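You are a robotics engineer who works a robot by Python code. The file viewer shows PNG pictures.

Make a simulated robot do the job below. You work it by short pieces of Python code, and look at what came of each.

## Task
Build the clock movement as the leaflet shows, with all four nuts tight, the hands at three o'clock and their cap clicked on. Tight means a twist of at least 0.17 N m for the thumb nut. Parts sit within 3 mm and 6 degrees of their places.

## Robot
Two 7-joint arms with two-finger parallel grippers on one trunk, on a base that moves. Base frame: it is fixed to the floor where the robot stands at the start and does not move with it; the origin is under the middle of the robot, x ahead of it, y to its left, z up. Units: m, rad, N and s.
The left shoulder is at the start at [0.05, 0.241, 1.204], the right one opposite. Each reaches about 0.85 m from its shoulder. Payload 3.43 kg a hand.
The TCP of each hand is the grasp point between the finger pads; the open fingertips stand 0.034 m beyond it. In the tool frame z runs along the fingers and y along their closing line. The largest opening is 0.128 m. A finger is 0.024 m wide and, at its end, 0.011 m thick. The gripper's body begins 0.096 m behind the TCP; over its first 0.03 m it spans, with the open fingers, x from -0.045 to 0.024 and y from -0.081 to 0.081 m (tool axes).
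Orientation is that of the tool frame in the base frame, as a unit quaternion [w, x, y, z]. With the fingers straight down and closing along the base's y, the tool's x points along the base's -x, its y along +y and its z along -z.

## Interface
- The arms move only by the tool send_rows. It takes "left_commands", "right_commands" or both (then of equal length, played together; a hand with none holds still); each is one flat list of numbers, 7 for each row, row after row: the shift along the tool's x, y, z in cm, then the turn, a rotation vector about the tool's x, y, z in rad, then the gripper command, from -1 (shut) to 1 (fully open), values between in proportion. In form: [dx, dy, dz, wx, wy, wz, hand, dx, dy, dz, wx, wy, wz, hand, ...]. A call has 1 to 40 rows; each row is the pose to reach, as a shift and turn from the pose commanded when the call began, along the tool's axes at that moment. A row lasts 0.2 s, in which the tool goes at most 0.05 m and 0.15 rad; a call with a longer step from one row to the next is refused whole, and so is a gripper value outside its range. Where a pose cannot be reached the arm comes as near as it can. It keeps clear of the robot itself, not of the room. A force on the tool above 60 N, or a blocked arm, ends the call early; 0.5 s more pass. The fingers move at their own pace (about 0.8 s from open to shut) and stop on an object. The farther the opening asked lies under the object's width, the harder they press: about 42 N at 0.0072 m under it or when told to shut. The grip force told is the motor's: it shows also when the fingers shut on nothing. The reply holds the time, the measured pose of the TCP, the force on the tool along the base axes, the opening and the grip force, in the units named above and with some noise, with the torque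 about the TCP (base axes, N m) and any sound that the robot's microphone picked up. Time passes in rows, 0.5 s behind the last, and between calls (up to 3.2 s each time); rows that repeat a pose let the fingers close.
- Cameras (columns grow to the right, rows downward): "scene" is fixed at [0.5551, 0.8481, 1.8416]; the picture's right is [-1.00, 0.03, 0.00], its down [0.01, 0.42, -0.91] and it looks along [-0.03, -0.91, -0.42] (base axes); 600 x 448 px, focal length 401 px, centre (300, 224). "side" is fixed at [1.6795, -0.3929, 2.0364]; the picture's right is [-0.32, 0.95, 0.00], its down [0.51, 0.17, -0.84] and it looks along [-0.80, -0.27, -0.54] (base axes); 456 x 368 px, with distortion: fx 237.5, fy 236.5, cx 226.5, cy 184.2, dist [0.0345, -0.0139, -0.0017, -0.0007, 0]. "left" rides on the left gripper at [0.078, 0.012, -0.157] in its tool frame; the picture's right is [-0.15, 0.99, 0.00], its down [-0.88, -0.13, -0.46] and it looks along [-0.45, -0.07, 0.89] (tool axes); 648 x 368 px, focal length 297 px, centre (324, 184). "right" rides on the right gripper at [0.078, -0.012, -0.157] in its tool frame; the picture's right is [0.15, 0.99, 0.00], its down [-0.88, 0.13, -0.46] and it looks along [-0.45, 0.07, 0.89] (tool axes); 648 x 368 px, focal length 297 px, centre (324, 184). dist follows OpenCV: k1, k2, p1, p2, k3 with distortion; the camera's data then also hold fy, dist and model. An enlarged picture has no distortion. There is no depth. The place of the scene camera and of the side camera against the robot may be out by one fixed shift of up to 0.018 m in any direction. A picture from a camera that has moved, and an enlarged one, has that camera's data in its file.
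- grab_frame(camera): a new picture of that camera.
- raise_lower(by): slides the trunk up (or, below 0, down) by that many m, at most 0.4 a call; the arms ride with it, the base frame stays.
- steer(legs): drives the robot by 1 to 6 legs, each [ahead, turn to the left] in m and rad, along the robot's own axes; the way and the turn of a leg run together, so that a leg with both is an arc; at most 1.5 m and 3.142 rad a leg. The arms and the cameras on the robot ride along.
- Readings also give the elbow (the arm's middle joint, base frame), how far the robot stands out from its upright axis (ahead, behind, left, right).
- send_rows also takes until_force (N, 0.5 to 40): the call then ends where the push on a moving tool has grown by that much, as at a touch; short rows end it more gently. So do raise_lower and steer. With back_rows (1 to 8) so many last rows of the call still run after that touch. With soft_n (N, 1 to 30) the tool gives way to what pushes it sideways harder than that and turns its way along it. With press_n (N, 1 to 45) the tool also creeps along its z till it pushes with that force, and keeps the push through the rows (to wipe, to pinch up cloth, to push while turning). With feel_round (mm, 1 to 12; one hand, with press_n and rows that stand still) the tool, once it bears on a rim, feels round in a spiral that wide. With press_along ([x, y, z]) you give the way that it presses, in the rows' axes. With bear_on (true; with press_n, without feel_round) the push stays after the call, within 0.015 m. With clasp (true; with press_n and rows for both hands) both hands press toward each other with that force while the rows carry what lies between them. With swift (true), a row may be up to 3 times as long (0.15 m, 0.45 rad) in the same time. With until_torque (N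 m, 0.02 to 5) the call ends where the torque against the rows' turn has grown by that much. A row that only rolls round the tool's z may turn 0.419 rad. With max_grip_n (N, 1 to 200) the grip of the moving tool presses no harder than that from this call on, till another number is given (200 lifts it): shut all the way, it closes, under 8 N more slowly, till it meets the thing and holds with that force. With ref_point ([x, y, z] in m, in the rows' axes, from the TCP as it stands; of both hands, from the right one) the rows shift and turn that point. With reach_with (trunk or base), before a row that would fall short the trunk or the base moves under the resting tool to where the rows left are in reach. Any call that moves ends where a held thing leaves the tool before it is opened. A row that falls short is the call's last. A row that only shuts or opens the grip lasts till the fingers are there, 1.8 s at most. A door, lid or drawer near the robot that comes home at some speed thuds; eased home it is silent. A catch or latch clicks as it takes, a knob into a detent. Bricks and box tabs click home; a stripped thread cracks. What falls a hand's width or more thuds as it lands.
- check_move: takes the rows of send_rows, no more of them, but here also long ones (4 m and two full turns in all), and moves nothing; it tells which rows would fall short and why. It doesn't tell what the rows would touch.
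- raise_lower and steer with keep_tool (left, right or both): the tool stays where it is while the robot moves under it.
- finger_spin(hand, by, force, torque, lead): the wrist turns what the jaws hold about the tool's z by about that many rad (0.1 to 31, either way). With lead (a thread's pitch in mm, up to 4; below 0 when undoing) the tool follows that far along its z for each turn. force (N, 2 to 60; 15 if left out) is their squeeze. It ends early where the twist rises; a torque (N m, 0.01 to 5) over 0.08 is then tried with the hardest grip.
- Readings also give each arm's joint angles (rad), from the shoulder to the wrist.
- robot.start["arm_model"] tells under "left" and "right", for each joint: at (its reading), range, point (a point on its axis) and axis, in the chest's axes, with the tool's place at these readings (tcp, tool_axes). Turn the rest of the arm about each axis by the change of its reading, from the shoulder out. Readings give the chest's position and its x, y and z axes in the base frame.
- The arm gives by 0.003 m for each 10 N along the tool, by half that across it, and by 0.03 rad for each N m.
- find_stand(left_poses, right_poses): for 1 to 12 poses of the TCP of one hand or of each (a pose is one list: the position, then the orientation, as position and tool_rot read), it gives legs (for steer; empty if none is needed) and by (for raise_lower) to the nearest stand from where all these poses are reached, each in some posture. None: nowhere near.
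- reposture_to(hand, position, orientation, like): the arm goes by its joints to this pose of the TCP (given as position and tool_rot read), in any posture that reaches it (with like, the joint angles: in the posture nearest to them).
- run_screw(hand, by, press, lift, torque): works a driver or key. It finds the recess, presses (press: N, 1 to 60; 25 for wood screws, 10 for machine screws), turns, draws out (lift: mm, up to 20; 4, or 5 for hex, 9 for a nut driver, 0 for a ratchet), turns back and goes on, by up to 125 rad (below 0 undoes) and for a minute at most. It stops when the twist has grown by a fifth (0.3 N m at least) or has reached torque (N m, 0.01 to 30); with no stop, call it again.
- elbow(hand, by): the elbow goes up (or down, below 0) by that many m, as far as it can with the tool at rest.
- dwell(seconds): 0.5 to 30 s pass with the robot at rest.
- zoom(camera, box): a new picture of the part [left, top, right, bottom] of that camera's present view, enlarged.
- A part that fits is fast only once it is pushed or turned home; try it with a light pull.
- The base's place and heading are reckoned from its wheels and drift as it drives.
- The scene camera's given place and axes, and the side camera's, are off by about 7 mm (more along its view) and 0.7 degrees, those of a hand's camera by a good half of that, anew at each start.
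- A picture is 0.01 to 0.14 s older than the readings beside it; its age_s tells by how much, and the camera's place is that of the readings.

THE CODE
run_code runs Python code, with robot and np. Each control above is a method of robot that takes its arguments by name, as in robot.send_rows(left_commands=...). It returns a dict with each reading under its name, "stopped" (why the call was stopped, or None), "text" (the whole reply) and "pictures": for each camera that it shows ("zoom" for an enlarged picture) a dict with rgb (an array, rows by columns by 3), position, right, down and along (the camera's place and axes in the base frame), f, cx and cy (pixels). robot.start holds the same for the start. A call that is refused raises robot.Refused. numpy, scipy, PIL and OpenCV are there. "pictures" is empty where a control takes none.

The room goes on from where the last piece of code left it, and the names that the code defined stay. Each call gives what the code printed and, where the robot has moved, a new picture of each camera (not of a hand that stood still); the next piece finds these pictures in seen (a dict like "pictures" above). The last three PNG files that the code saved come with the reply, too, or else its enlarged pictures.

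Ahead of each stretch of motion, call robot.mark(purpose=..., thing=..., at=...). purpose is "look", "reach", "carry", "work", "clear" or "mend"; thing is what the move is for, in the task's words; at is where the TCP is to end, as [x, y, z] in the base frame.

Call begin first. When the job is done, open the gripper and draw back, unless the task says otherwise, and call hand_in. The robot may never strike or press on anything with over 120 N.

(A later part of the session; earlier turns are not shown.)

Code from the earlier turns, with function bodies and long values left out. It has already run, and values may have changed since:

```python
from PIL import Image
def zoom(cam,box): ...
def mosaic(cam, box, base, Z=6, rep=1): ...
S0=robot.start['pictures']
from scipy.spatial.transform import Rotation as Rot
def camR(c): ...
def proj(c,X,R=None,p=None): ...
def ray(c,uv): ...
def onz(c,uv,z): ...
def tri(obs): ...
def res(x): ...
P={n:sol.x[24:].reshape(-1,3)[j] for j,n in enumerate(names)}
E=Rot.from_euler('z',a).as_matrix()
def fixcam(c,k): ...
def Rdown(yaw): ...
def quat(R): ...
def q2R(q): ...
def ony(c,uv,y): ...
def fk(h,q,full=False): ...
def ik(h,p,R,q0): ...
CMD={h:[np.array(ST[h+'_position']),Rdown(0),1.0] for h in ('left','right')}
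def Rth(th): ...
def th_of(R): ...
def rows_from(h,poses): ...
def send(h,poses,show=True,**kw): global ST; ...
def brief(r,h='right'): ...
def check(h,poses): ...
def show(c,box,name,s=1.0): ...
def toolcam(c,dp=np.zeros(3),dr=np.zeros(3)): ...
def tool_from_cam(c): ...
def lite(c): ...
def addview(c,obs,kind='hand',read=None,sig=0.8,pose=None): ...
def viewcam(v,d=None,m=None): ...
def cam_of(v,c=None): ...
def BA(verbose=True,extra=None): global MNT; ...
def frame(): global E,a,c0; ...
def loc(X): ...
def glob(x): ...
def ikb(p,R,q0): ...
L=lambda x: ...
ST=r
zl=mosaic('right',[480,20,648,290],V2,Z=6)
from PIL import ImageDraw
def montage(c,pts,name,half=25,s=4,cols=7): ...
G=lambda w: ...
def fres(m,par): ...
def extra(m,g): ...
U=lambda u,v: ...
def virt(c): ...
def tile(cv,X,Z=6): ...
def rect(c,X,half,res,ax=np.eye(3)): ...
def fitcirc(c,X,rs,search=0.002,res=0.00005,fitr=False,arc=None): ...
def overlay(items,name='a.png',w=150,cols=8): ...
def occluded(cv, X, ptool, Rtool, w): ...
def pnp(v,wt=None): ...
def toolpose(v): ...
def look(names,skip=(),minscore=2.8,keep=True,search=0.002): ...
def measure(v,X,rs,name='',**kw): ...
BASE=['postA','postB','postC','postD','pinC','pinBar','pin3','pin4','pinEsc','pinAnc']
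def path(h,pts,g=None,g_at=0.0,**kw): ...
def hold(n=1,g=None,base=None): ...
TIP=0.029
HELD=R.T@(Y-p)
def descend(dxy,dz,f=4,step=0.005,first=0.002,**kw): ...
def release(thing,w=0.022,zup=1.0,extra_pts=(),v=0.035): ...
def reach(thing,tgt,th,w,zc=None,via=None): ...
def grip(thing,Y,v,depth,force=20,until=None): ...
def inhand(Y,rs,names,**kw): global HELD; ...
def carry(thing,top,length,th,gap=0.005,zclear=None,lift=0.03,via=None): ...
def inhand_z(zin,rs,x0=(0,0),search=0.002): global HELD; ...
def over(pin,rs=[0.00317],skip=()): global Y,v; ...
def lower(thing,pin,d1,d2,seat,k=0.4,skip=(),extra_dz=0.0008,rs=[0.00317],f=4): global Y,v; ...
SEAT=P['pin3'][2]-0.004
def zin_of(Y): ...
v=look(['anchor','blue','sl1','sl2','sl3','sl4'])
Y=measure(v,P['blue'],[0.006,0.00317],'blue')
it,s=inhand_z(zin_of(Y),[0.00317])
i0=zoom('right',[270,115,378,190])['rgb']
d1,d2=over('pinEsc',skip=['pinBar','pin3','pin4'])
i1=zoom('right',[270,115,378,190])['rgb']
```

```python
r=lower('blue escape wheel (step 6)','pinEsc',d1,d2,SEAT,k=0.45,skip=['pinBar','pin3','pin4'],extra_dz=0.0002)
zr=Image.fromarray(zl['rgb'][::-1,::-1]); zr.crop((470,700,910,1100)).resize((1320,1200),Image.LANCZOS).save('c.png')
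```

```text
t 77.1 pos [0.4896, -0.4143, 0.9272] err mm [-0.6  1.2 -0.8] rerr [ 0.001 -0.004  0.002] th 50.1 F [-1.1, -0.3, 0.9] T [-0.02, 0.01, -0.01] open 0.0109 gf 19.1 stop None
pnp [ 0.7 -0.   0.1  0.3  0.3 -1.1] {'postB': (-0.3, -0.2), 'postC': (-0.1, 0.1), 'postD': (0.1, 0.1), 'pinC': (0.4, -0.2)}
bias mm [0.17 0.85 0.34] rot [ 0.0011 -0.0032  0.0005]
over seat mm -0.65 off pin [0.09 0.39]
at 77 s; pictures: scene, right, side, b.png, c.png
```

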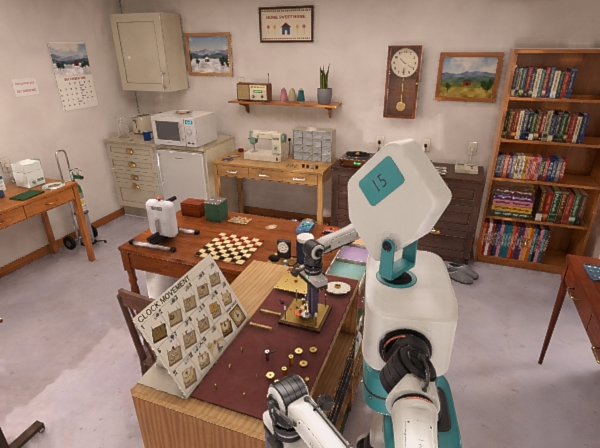

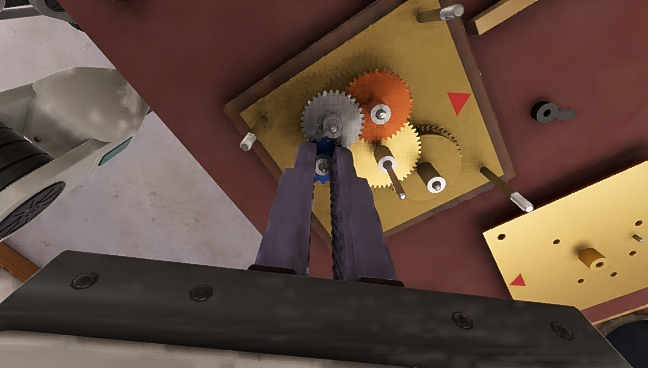

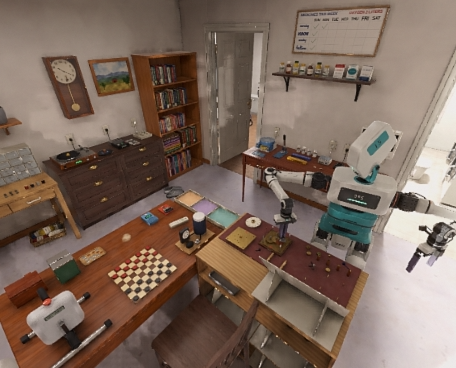

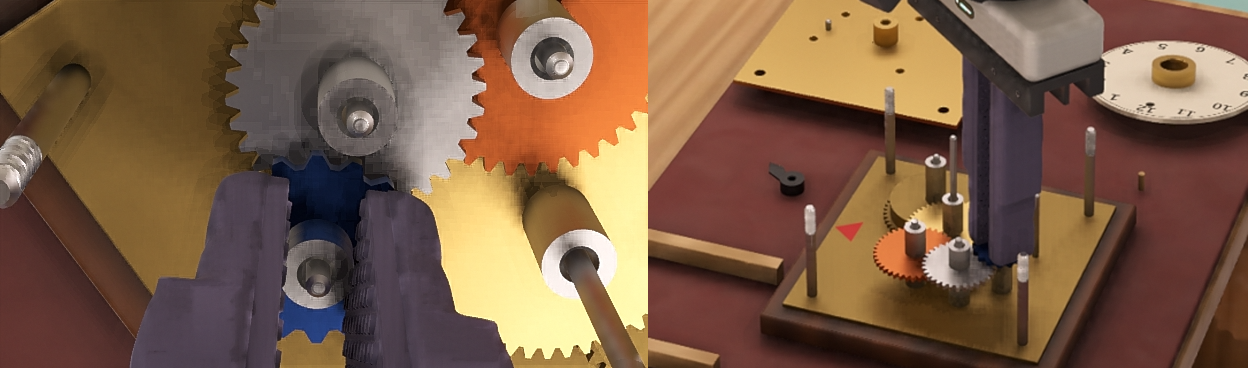

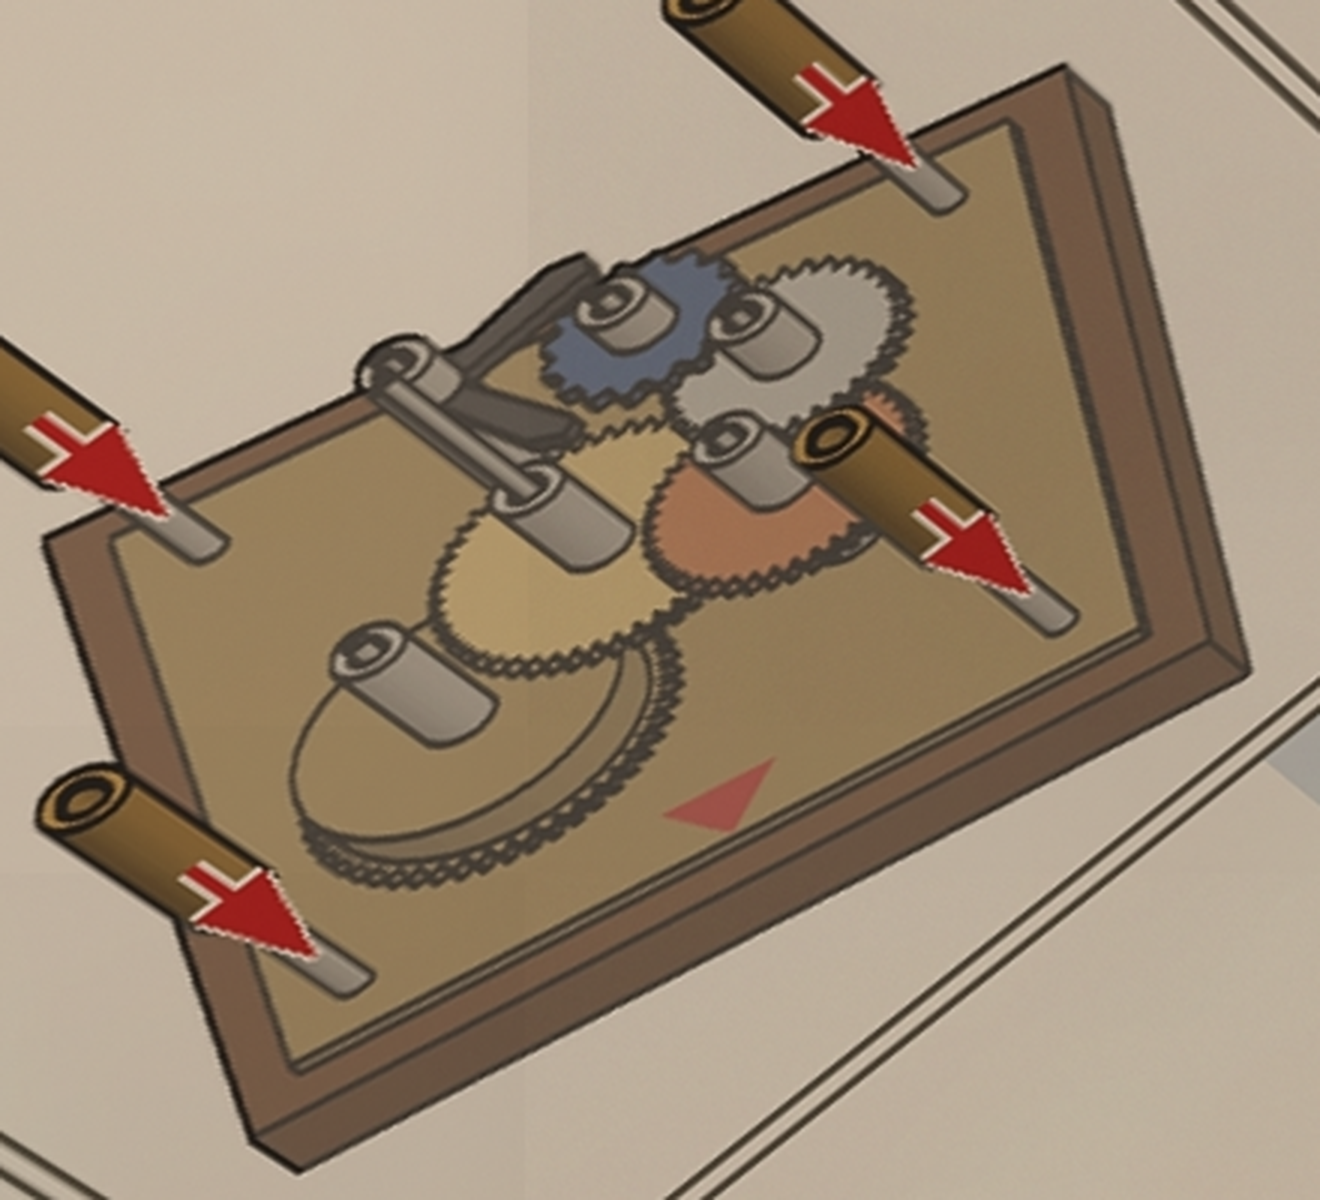

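```python
X3=[(-75,-75,0),(-75,75,0),(75,75,0),(75,-75,0)]+[tuple(loc(P[n])[:2]*1e3)+(40,) for n in ['pinBar','pinC','pin3','pin4','pinEsc','pinAnc']]
x2=[(110,540),(1010,121),(1140,628),(292,1062),(368,652),(525,490),(727,440),(742,319),(610,303),(397,365)]
A=[]
for (x,y,z),(u,w) in zip(X3,x2): A+=[[x,y,z,1,0,0,0,0,-u*x,-u*y,-u*z],[0,0,0,0,x,y,z,1,-w*x,-w*y,-w*z]]
Pm=np.r_[np.linalg.lstsq(np.array(A),np.ravel(x2),rcond=None)[0],1].reshape(3,4)
h=np.c_[X3,np.ones(10)]@Pm.T; print((h[:,:2]/h[:,2:]-x2).round(1).T)
an=loc(P['pinAnc'])[:2]*1e3; es=loc(P['pinEsc'])[:2]*1e3; ang=[]
for uv in [(586,256),(581,425)]:
    Hh=np.c_[Pm[:,0],Pm[:,1],Pm[:,2]*29+Pm[:,3]]; q=np.linalg.solve(Hh,[*uv,1]); q=q[:2]/q[2]-an; ang.append(np.degrees(np.arctan2(q[1],q[0]))); print(q,np.linalg.norm(q),ang[-1])
ANC=np.degrees(np.arctan2(*(es-an)[::-1])); print('bisector',np.mean(ang),'to escape pin',ANC)
release('blue escape wheel (step 6)',w=0.019,zup=0.998)
reach('anchor (step 7)',P['anchor']+[0,0,TIP+0.013],-35,0.019)
v=look(['anchor','sl1','sl2','sl3','sl4']+BASE,skip=['pinBar','pin3','pin4','pinEsc'])
Y=measure(v,P['anchor'],[0.006,0.00317],'anchor'); overlay(v['items'])
za=zoom('right',[260,90,400,190]); Image.fromarray(za['rgb']).resize((1296,736),Image.LANCZOS).save('b.png')
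```

```text
[[ 0.5  0.2 -0.2 -0.4  0.7  2.  -0.8  0.1  0.8 -2.8]
 [-0.4  0.   0.1  0.3 -0.7 -0.4  0.6 -0.8 -0.2  1.5]]
[-16.283   28.4059] 32.741857064958644 119.82245905192734
[24.4688 20.2764] 31.77821232200721 39.64735148993301
bisector 79.73490527093017 to escape pin 75.4136896864645
t 78.7 pos [0.4903, -0.4147, 0.9982] err mm [0.1 0.8 0.2] rerr [ 0.001 -0.004  0.002] th 50.1 F [-0.2, 0.8, 0.1] T [-0.01, -0.03, 0.03] open 0.0189 gf 0.0 stop None
t 82.6 pos [0.6542, -0.2107, 0.9329] err mm [-0.  -0.6 -0.5] rerr [-0.002  0.001 -0.003] th -35.1 F [-0.5, 1.2, 0.7] T [0.0, -0.02, 0.0] open 0.0189 gf 0.0 stop None
pnp [-0.4 -0.2  0.  -0.1  0.2  0. ] {'anchor': (0.1, 0.0)}
bias mm [-0.72 -0.58  0.32] rot [-0.0015  0.0013 -0.0028]
anchor moved mm [0.02 0.01 0.  ] score 5.6 r [6.   3.18] in tool mm [-0.1  -1.02 42.32]
at 83 s; pictures: scene, right, side, a.png, b.png
```

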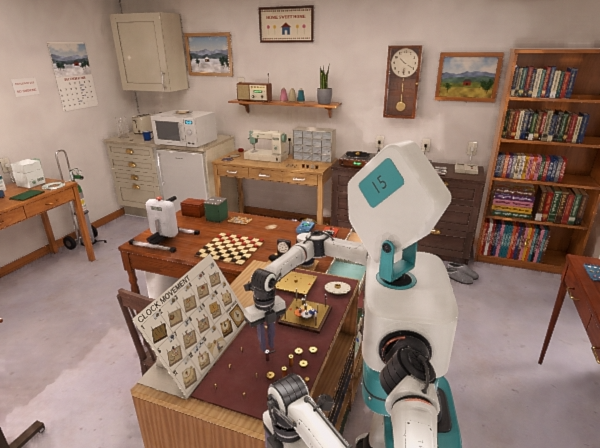

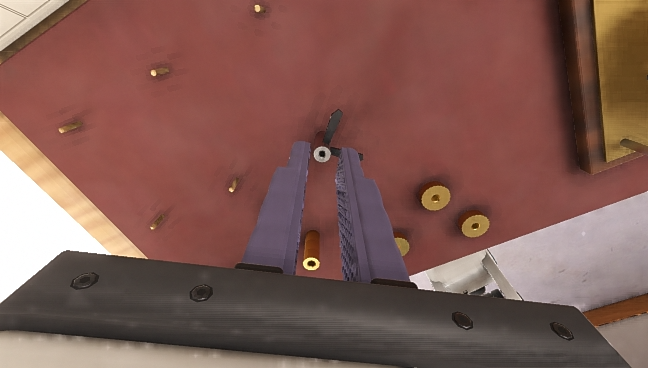

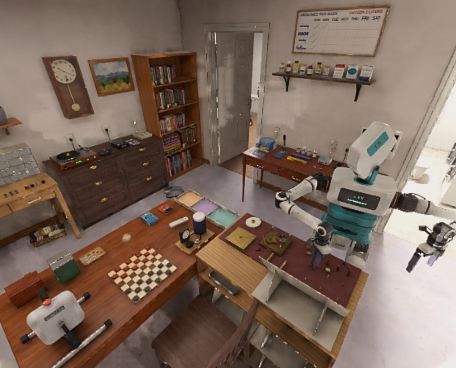

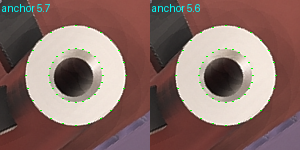

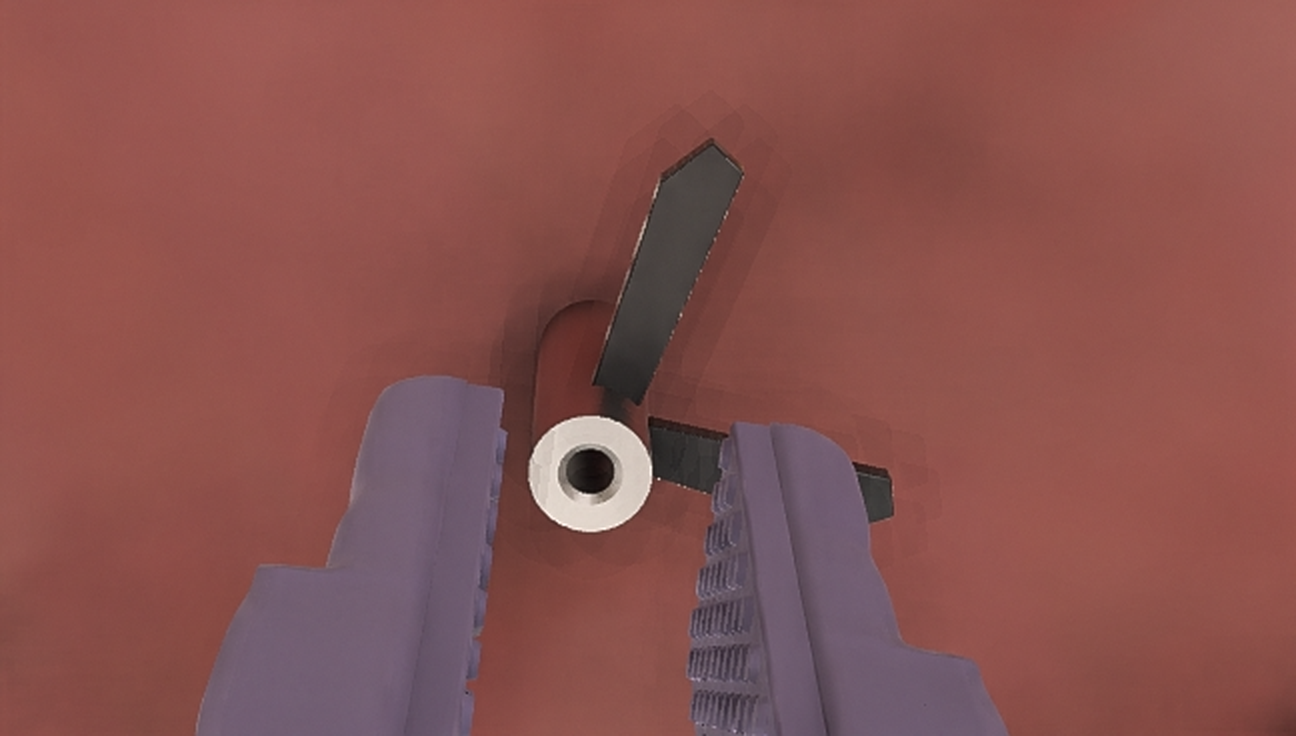

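```python
ca=cam_of(v,za); za_=Y[2]-0.0105
arm=np.array([loc(onz(ca,U(*uv),za_))[:2]-loc(Y)[:2] for uv in [(596,385),(661,184),(712,146),(743,174),(642,403)]])*1e3
arm2=np.array([loc(onz(ca,U(*uv),za_))[:2]-loc(Y)[:2] for uv in [(652,427),(890,477),(893,514),(657,477)]])*1e3
pol=lambda q:np.c_[np.linalg.norm(q,axis=1),np.degrees(np.arctan2(q[:,1],q[:,0]))].round(1)
print(pol(arm),pol(arm2))
def rot2(d): d=np.radians(d); return np.array([[np.cos(d),-np.sin(d)],[np.sin(d),np.cos(d)]])
base=zr.crop((470,700,910,1100)).resize((1320,1200),Image.LANCZOS); outs=[]
a0=arm@rot2(90).T  # bisector on +x, if it points along -v now
for hd_ in (71,75.4,80):
    im=base.copy(); d=ImageDraw.Draw(im)
    for sgn in (1,-1):
        q=(a0*[1,sgn])@rot2(hd_).T+an; h=np.c_[q,np.full(5,29.5),np.ones(5)]@Pm.T; uv=h[:,:2]/h[:,2:]
        d.line([tuple(x) for x in uv],fill=(0,255,0),width=1)
    outs.append(np.array(im.crop((340,220,680,500)).resize((510,420),Image.LANCZOS)))
Image.fromarray(np.hstack(outs)).save('a.png')
```

```text
[[  5.5 -32.8]
 [ 26.6 -41.8]
 [ 31.6 -48.6]
 [ 30.5 -55.8]
 [  6.3 -82.5]] [[   6.3 -107.7]
 [  31.  -125.1]
 [  32.3 -132.1]
 [   8.1 -149.8]]
at 83 s; pictures: a.png
```

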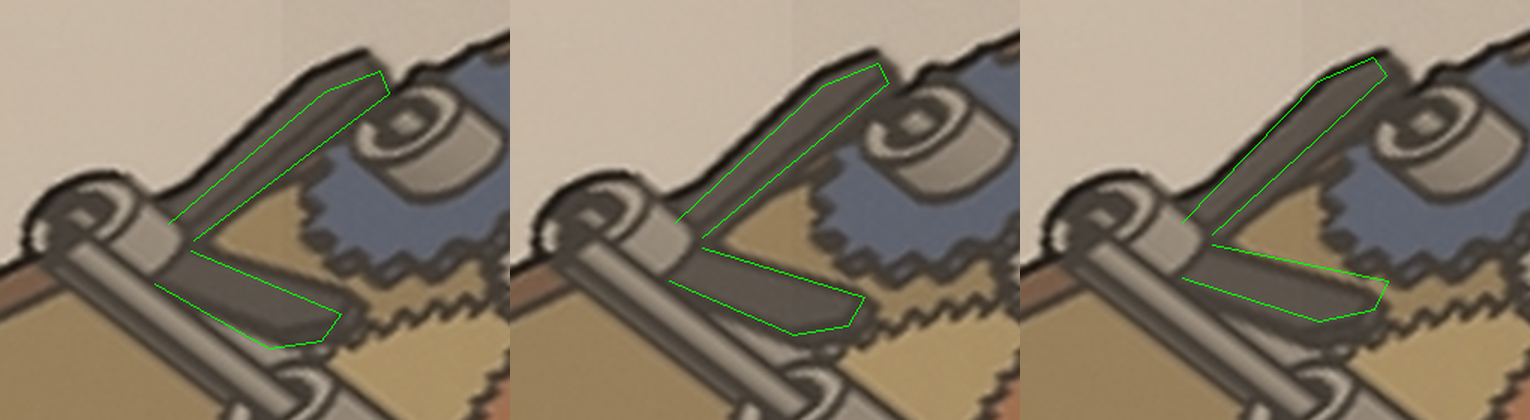

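```python
grip('anchor (step 7)',Y,v,0.008)
it,s=inhand_z(zin_of(Y),[0.00317])
assert 0.009<ST['right_opening']<0.013 and s>2.5
i0=zoom('right',[270,105,378,190])['rgb']
carry('anchor (step 7)',P['pinAnc'],0.040,131.2,gap=0.005)
d1,d2=over('pinAnc',skip=['pinBar','pin3','pin4','pinEsc'])
z1_=zoom('right',[270,105,378,190]); i1=z1_['rgb']; Image.fromarray(np.hstack([i0,i1])).save('b.png')
Image.fromarray(zoom('scene',[265,265,345,335])['rgb']).save('c.png')
```

```text
t 84.6 pos [0.6555, -0.2095, 0.9125] err mm [0.7 0.2 0.3] rerr [ 0.     0.004 -0.001] th -35.0 F [-0.4, 0.0, 0.6] T [0.05, -0.01, 0.01] open 0.011 gf 19.1 stop None
z [0.9132 0.9125 0.9126]
held [ 0.1298 -0.1841 21.3837] 4.3 [3.1788]
t 92.4 pos [0.4694, -0.443, 0.9782] err mm [-0.1  0.6 -0.6] rerr [-0.002  0.001  0.   ] th 131.2 F [-0.9, 0.2, -0.3] T [-0.03, 0.0, -0.05] open 0.011 gf 18.9 stop None
held [ 0.0841 -0.1883 21.3837] 7.3 [3.1532]
pnp [-0.6 -0.6 -0.1 -0.4  0.3 -0.8] {'postA': (-0.1, -0.1), 'postB': (-0.1, -0.0), 'postD': (-0.1, 0.2)}
bias mm [-0.33 -0.43 -0.25] rot [-0.0027  0.0025 -0.0014]
to pin mm: seen [  0.37   0.54 -44.75] by command [ -0.01   0.04 -45.  ]
at 92 s; pictures: scene, right, side, a.png, b.png, c.png
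```

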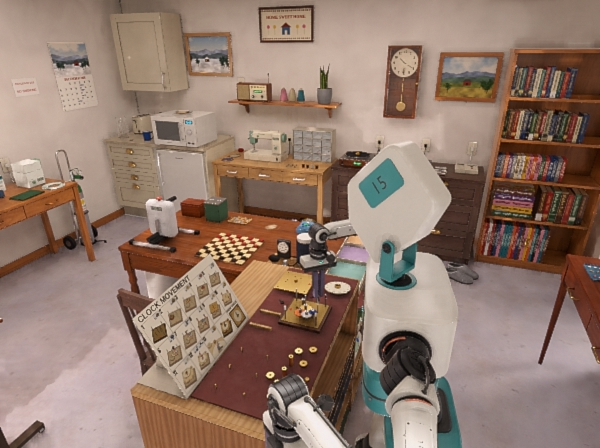

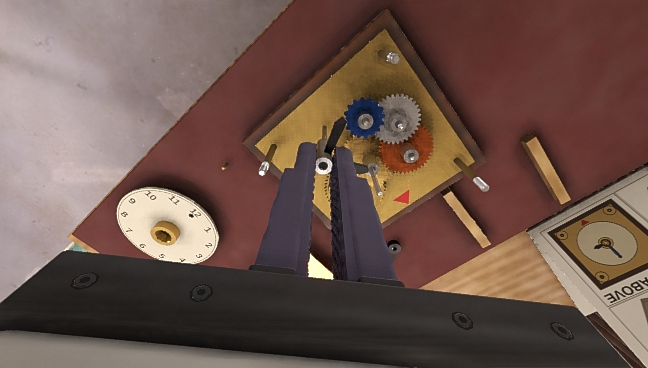

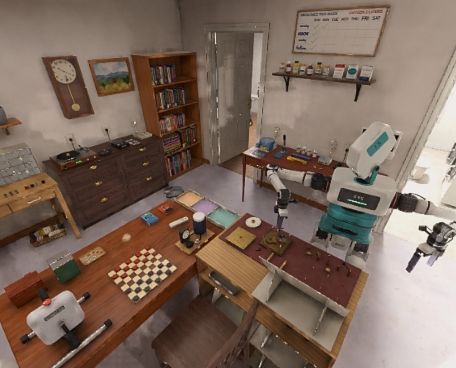

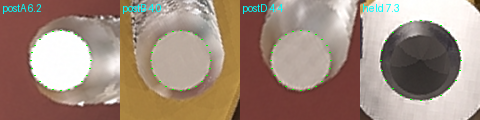

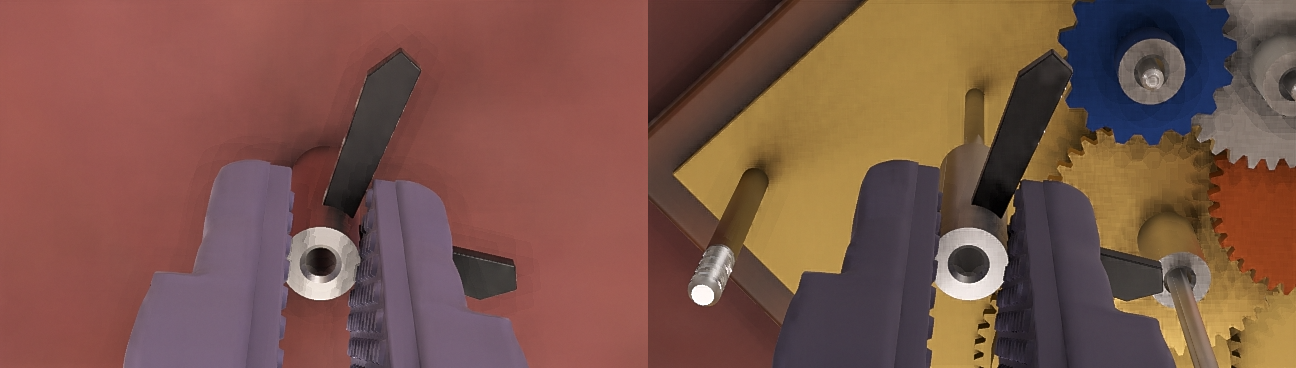

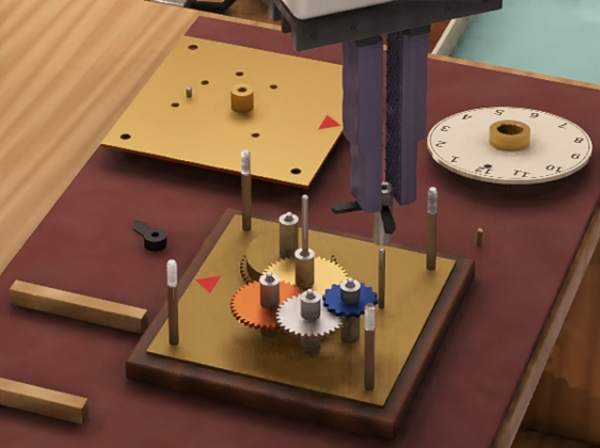

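```python
cz=cam_of(v,z1_); tp=loc(onz(cz,(406,55),Y[2]-0.0105))-loc(Y); cur=np.degrees(np.arctan2(tp[1],tp[0])); print(cur,np.linalg.norm(tp[:2]))
dth=np.clip(75.7+41.75-cur,-3,3); print(dth)
def descend(dxy,dz,f=4,step=0.005,first=0.002,**kw):
    global DTH
    p0,R,g=CMD['right']; p1=p0+np.r_[dxy[:2],-first]; n=int(np.ceil((dz-first)/step)); R=Rot.from_euler('z',np.radians(DTH)).as_matrix()@R; DTH=0
    ps=[(p1,R,g)]+[(p1-[0,0,(dz-first)*k/n],R,g) for k in range(1,n+1)]
    r=send('right',ps,until_force=f,**kw)
    if r['stopped']:
        print(r['text'][:400]); CMD['right'][0]=np.r_[p1[:2],r['right_position'][2]]
    return r
DTH=dth
r=lower('anchor (step 7)','pinAnc',d1,d2,SEAT,k=0.45,skip=['pinBar','pin3','pin4','pinEsc'],extra_dz=0.0005)
```

```text
115.88120225833603 0.03167385735067441
1.5687977416639711
t 95.4 pos [0.4699, -0.444, 0.9315] err mm [ 0.2 -0.7  2. ] rerr [-0.006  0.002 -0.005] th 132.5 F [-0.9, -1.6, 0.6] T [-0.08, 0.06, 0.01] open 0.0104 gf 17.9 stop stopped in row 11 (right hand): the force on the tool changed by as much as was asked; the commanded pose now lies on the row's line, as far along as the tool got
clock: 95.4
left_position: [0.5691, 0.2938, 1.0002]
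left_tool_rot: [0.0, -0.301, 0.954, 0.0]
left_force: [-0.2, -0.4, 0.0]
left_ft_torque: [0.0, -0.01, 0.02]
left_opening: 0.1278
left_grasp_force: 0.0
left_joint angles: [2.019, 1.639, -1.854, 2.395, 1.672, -1.702, 1.567]
left_elbow: [0.3834, 0.5255, 1.1934]
right_position: [0.4699, -0.444, 0.9315]
right_tool_rot: [0.001, 0.566, 0.825, -0.003]
righ
pnp [ 0.   0.9  0.   0.   0.4 -0.3] {'postA': (-0.0, 0.1), 'postB': (0.2, -0.2), 'postD': (-0.1, -0.0)}
bias mm [ 0.21 -0.06  0.01] rot [-0.0061  0.0026 -0.0052]
over seat mm 1.72 off pin [0.32 0.03]
at 95 s; pictures: scene, right, side, b.png
```

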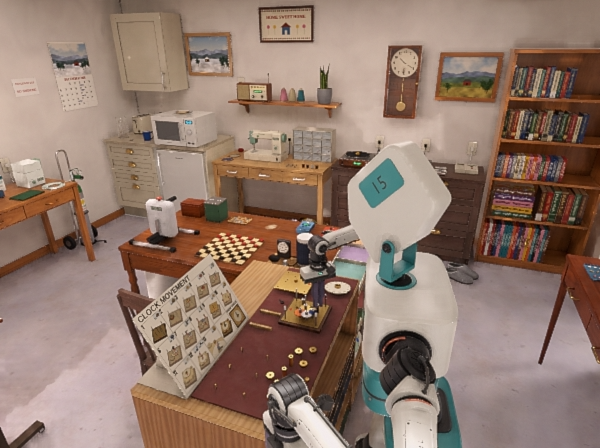

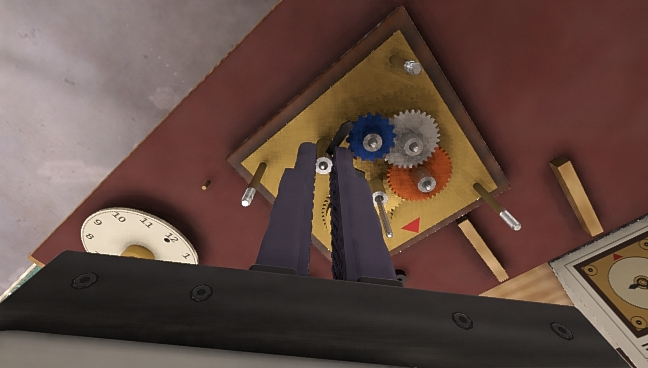

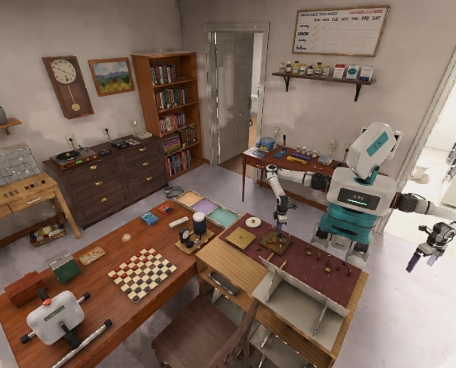

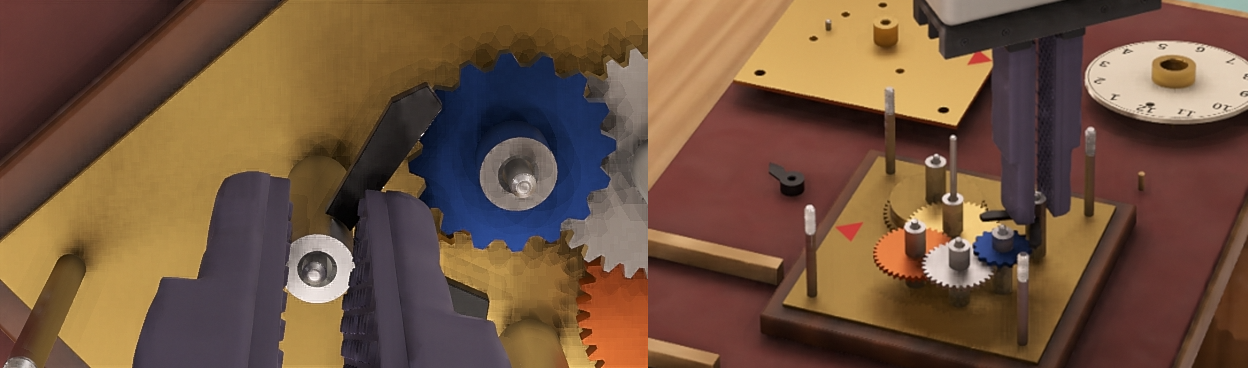

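```python
it,s=inhand_z(HELD[2],[0.00317],HELD[:2])
z1_=zoom('right',[290,105,398,166]); Image.fromarray(z1_['rgb']).resize((1296,736),Image.LANCZOS).save('a.png')
z2_=zoom('right',[290,145,398,206]); Image.fromarray(z2_['rgb']).resize((1296,736),Image.LANCZOS).save('b.png')
Image.fromarray(zoom('scene',[295,290,345,327])['rgb']).save('c.png')
print(CMD['right'][0],ST['right_joint angles'],ST['right_elbow'])
```

```text
held [ 0.2457 -0.1251 21.3837] 6.6 [3.1596]
[ 0.4697 -0.4433  0.9315] [1.265, 1.564, -1.388, 2.227, -1.649, 1.482, -1.463] [0.1978, -0.5609, 1.1986]
at 95 s; pictures: a.png, b.png, c.png
```

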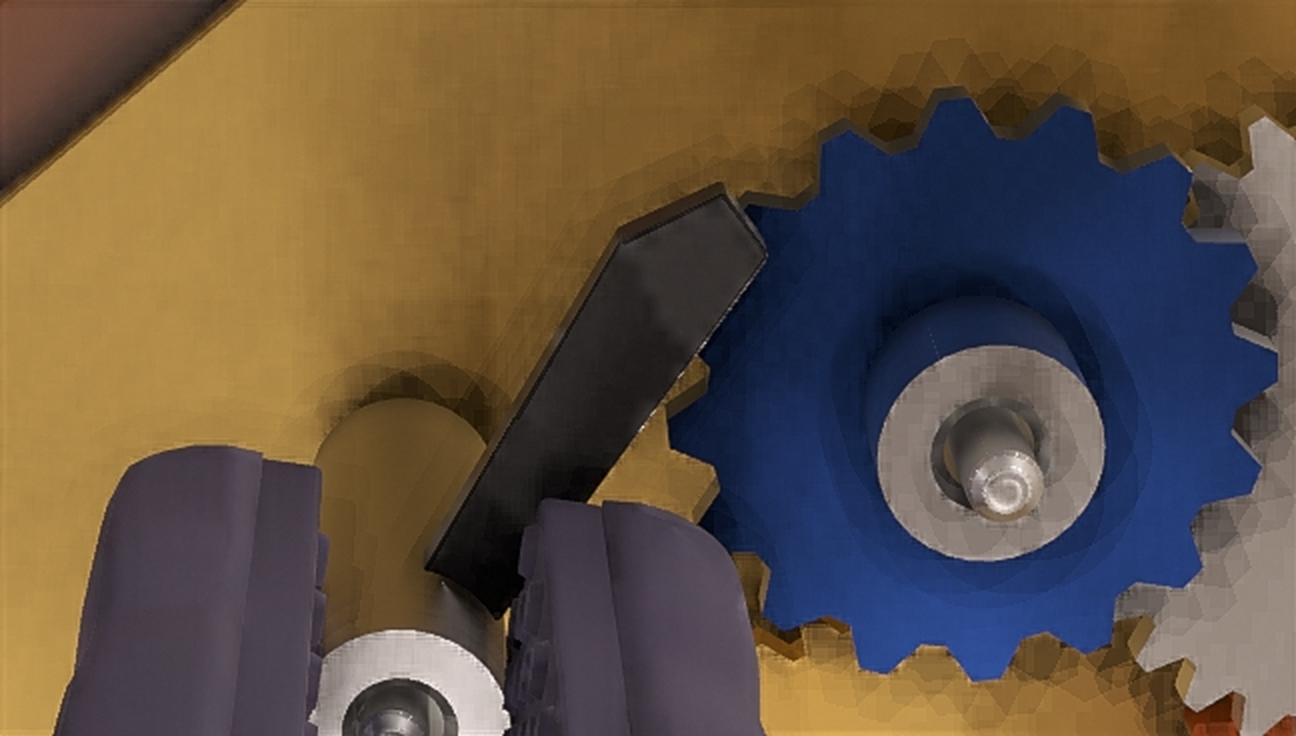

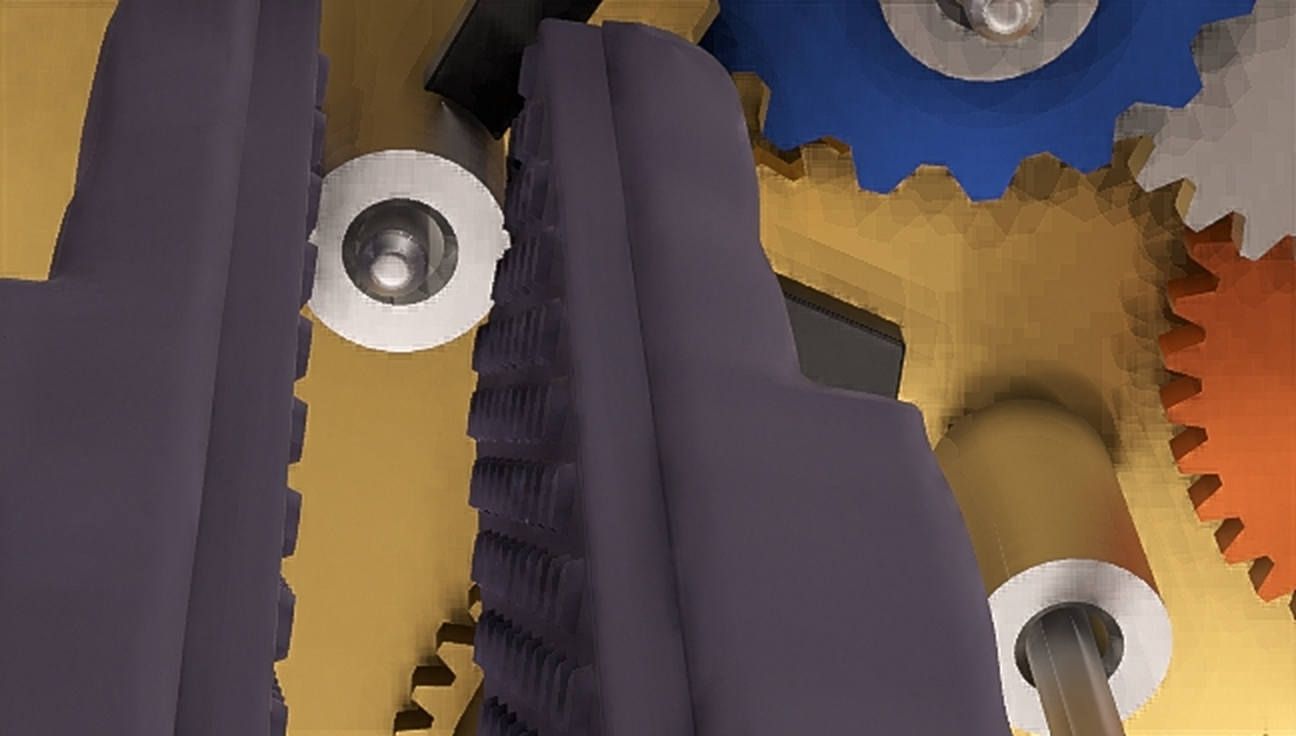

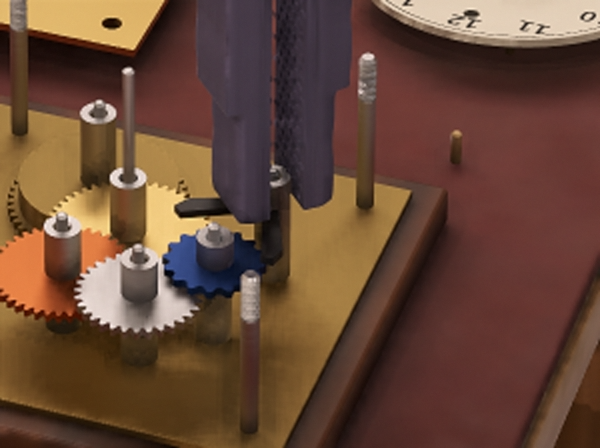

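```python
p,R=toolpose(v); Y=p+R@HELD
cz=cam_of(v,z1_)
for uv in [(620,241),(724,193),(767,254)]:
    tp=loc(onz(cz,U(*uv),Y[2]-0.0105))-loc(Y); print(np.degrees(np.arctan2(tp[1],tp[0])).round(1),np.linalg.norm(tp[:2]).round(4))
tp=loc(onz(cz,U(724,193),Y[2]-0.0105))-loc(Y); cur=np.degrees(np.arctan2(tp[1],tp[0])); dth=75.6+41.75-cur; print(dth)
assert 5<dth<20
p0,R0,g0=CMD['right']; Rn=Rot.from_euler('z',np.radians(dth)).as_matrix()@R0
robot.mark(purpose='mend',thing='anchor (step 7)',at=L(p0-[0,0,0.002]))
Rh=Rot.from_euler('z',np.radians(dth/2)).as_matrix()@R0
up=p0+[-0.0001,-0.0001,0.0015]
ps=[(up,R0,g0),(up,Rh,g0),(up,Rn,g0),(up-[0,0,0.002],Rn,g0),(up-[0,0,0.004],Rn,g0)]
r=send('right',ps,until_force=5)
it,s=inhand_z(HELD[2],[0.00317],HELD[:2])
v=look(BASE,skip=['pinBar','pin3','pin4','pinEsc','pinAnc']); p,R=toolpose(v); Y=p+R@HELD; print('over seat',(Y[2]-SEAT)*1e3)
z1_=zoom('right',[290,105,398,166]); Image.fromarray(z1_['rgb']).resize((1296,736),Image.LANCZOS).save('a.png')
```

```text
114.8 0.027
108.0 0.0319
100.8 0.0307
9.353847158049675
t 96.8 pos [0.4688, -0.4441, 0.9282] err mm [-0.8 -0.7 -0.8] rerr [-0.003 -0.001 -0.003] th 141.9 F [0.3, -0.6, -0.5] T [-0.02, -0.01, 0.01] open 0.0104 gf 17.2 stop None
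held [ 0.2413 -0.1115 21.3837] 4.2 [3.1823]
pnp [ 0.5  0.8  0.3  0.  -0.8  0.5] {'postA': (0.3, 0.1), 'postB': (-0.0, -0.3), 'postD': (0.0, 0.3)}
bias mm [0.08 0.14 0.42] rot [-0.003  -0.0032 -0.0037]
over seat -0.37335786522807446
at 97 s; pictures: scene, right, side, a.png
```

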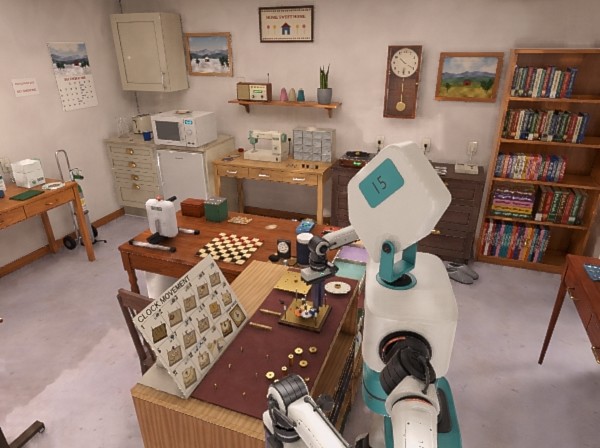

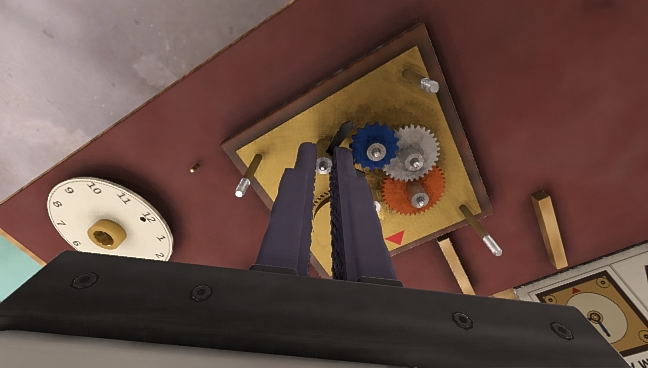

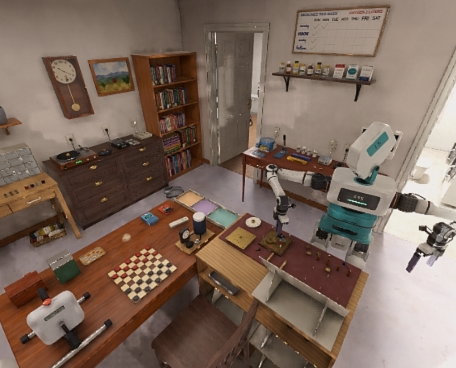

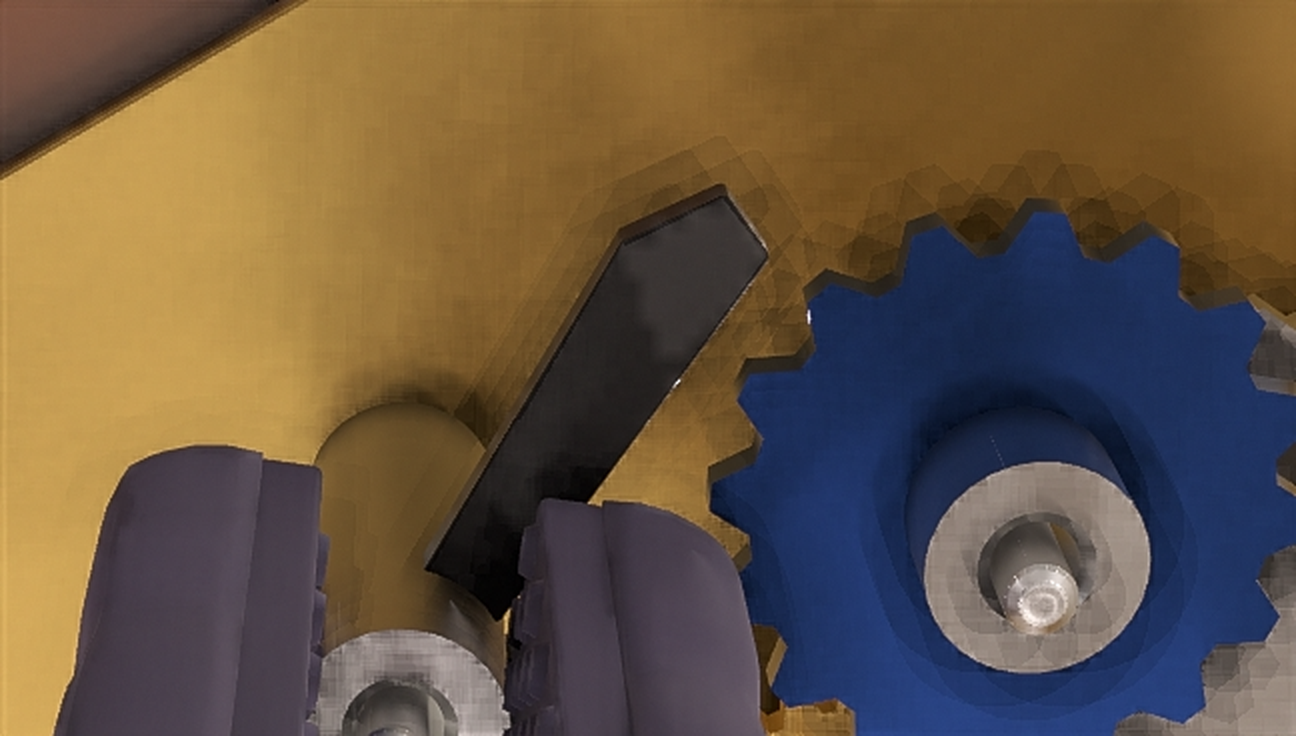

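```python
release('anchor (step 7)',w=0.019,zup=0.998)
v=look(BASE); cv=cam_of(v)
mm=mosaic('right',[270,50,450,190],S0['right']); cm=cam_of(v,mm)
def topview(c,z,half=0.08,res=0.0002,cen=(0,0)):
    im,n=rect(c,glob([cen[0],cen[1],z]),half,res,np.array([E[:,1],E[:,0],E[:,2]]).T); return np.clip(im,0,255).astype(np.uint8),n
im,n=topview(cm,SEAT-0.0105); im=Image.fromarray(im); d=ImageDraw.Draw(im)
for sgn in (1,-1):
    q=((a0*[1,sgn])@rot2(75.4+0.4).T+loc(P['pinAnc'])[:2]*1e3)/0.2+n; d.line([(y,x) for x,y in q],fill=(0,255,0))
im.save('a.png')
```

```text
t 98.3 pos [0.4704, -0.4444, 0.9974] err mm [ 0.8 -1.  -0.6] rerr [-0.006 -0.006 -0.003] th 141.9 F [0.0, 0.4, 0.3] T [0.0, 0.01, 0.0] open 0.0185 gf 0.1 stop None
pnp [-0.6  1.3 -0.3  1.2 -0.3 -0.4] {'postA': (0.2, -0.2), 'postB': (-0.2, -0.4), 'postD': (0.3, 0.1), 'pin3': (-0.6, 0.3), 'pin4': (0.1, 0.1), 'pinEsc': (0.3, 0.4), 'pinAnc': (0.1, -1.3)}
bias mm [-0.53  0.11 -0.6 ] rot [-0.0037 -0.0055 -0.0045]
at 98 s; pictures: scene, right, side, a.png
```

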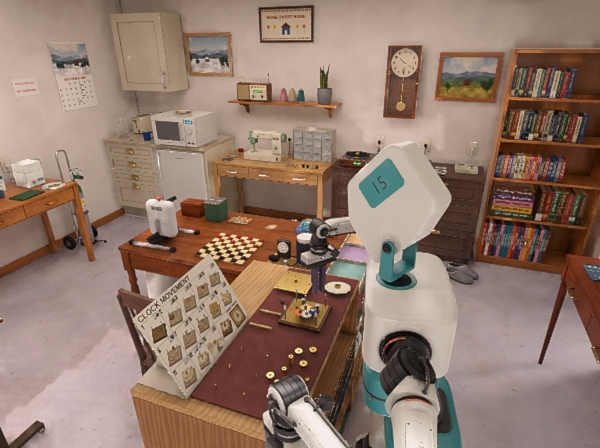

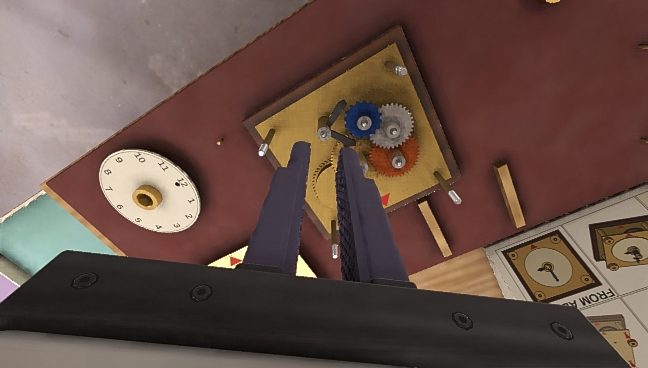

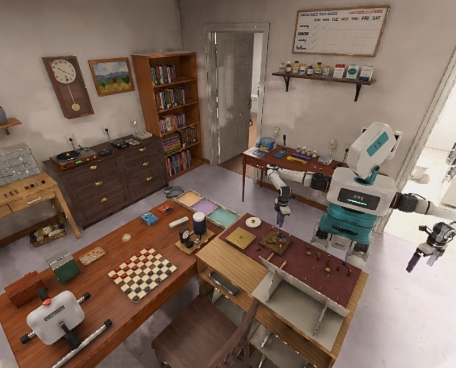

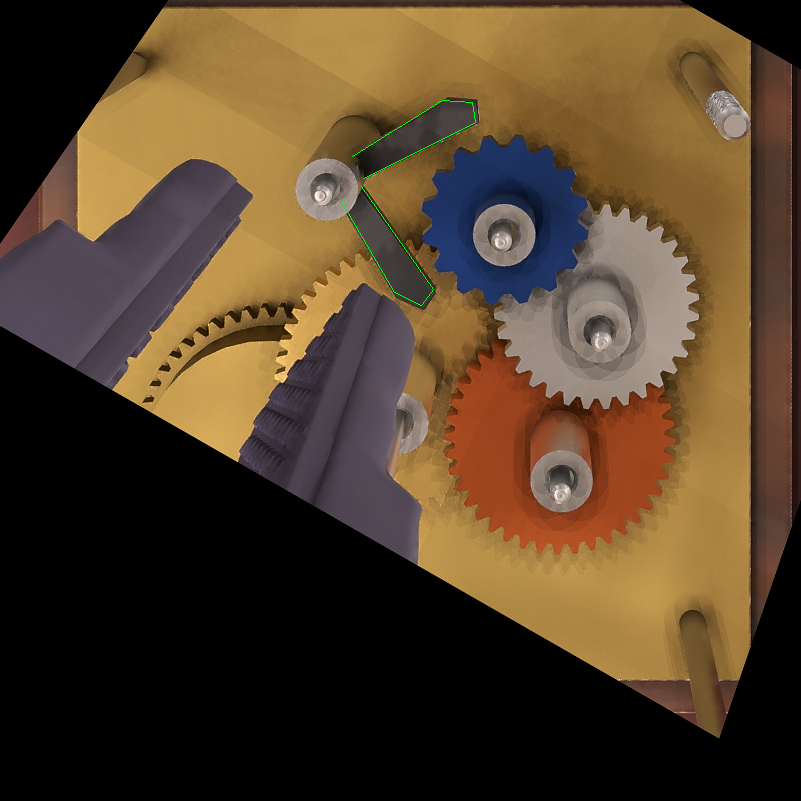

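```python
SL=['sl1','sl2','sl3','sl4']
def fetch_sleeve(n,post,th=125,thp=125):
    global v,Y,d1,d2
    thing='sleeve (step 8)'
    reach(thing,P[n]+[0,0,TIP+0.013],th,0.024)
    v=look(SL); Y=measure(v,P[n],[0.007,0.0041],n); overlay(v['items'],'b.png')
    assert float(v['items'][-1][0].split()[-1])>3 and np.linalg.norm(Y-P[n])<0.0015
    grip(thing,Y,v,0.016); SL.remove(n)
    it,s=inhand_z(zin_of(Y),[0.0041])
    assert 0.011<ST['right_opening']<0.015 and s>2.5
    carry(thing,P[post],0.042,thp,gap=0.005,zclear=P['postA'][2]+0.014 if post!='postC' else None)
    d1,d2=over(post,rs=[0.0041])
fetch_sleeve('sl1','postA')
Image.fromarray(zoom('right',[270,105,378,190])['rgb']).save('c.png')
```

```text
t 100.7 pos [0.5739, -0.1825, 0.935] err mm [ 0.2  0.4 -0.5] rerr [-0.     0.003  0.004] th 125.2 F [-0.5, -0.9, -0.4] T [-0.01, -0.01, 0.01] open 0.0243 gf 0.1 stop None
pnp [ 0.1  0.5  0.7  0.9 -0.3 -0.8] {'sl1': (-0.2, 0.4), 'sl2': (-0.5, -0.7), 'sl3': (0.7, 0.2)}
bias mm [0.46 0.66 1.05] rot [0.0003 0.0025 0.0011]
sl1 moved mm [-0.01  0.06  0.  ] score 4.7 r [6.99 4.08] in tool mm [-0.51 -0.5  43.05]
t 102.9 pos [0.5741, -0.1821, 0.9064] err mm [0.8 1.2 0.6] rerr [0.001 0.002 0.004] th 125.2 F [0.5, -0.2, 0.1] T [0.03, 0.02, -0.02] open 0.0127 gf 17.8 stop None
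z [0.9073 0.9064 0.9062]
held [-0.0183 -0.1519 13.173 ] 4.0 [4.069]
t 106.4 pos [0.4371, -0.4824, 0.9906] err mm [1.2 0.  1.5] rerr [0.001 0.002 0.004] th 125.2 F [0.3, -0.4, -0.9] T [0.05, -0.01, 0.0] open 0.0127 gf 17.4 stop None
held [ 0.0051 -0.1733 13.173 ] 7.0 [4.0596]
pnp [ 0.2  0.3 -0.8  0.5 -0.1  0.2] {'postB': (-0.3, -0.1), 'postC': (0.1, -0.6), 'postD': (-0.0, 0.4), 'pinC': (-0.5, -0.2), 'pinBar': (1.3, -0.1), 'pin3': (-0.3, 0.1), 'pin4': (0.3, 0.2), 'pinEsc': (0.3, -0.0)}
bias mm [1.65 0.19 0.68] rot [0.0013 0.0022 0.0025]
to pin mm: seen [ -1.6   -0.22 -47.68] by command [  0.03  -0.02 -47.  ]
at 106 s; pictures: scene, right, side, b.png, a.png, c.png
```

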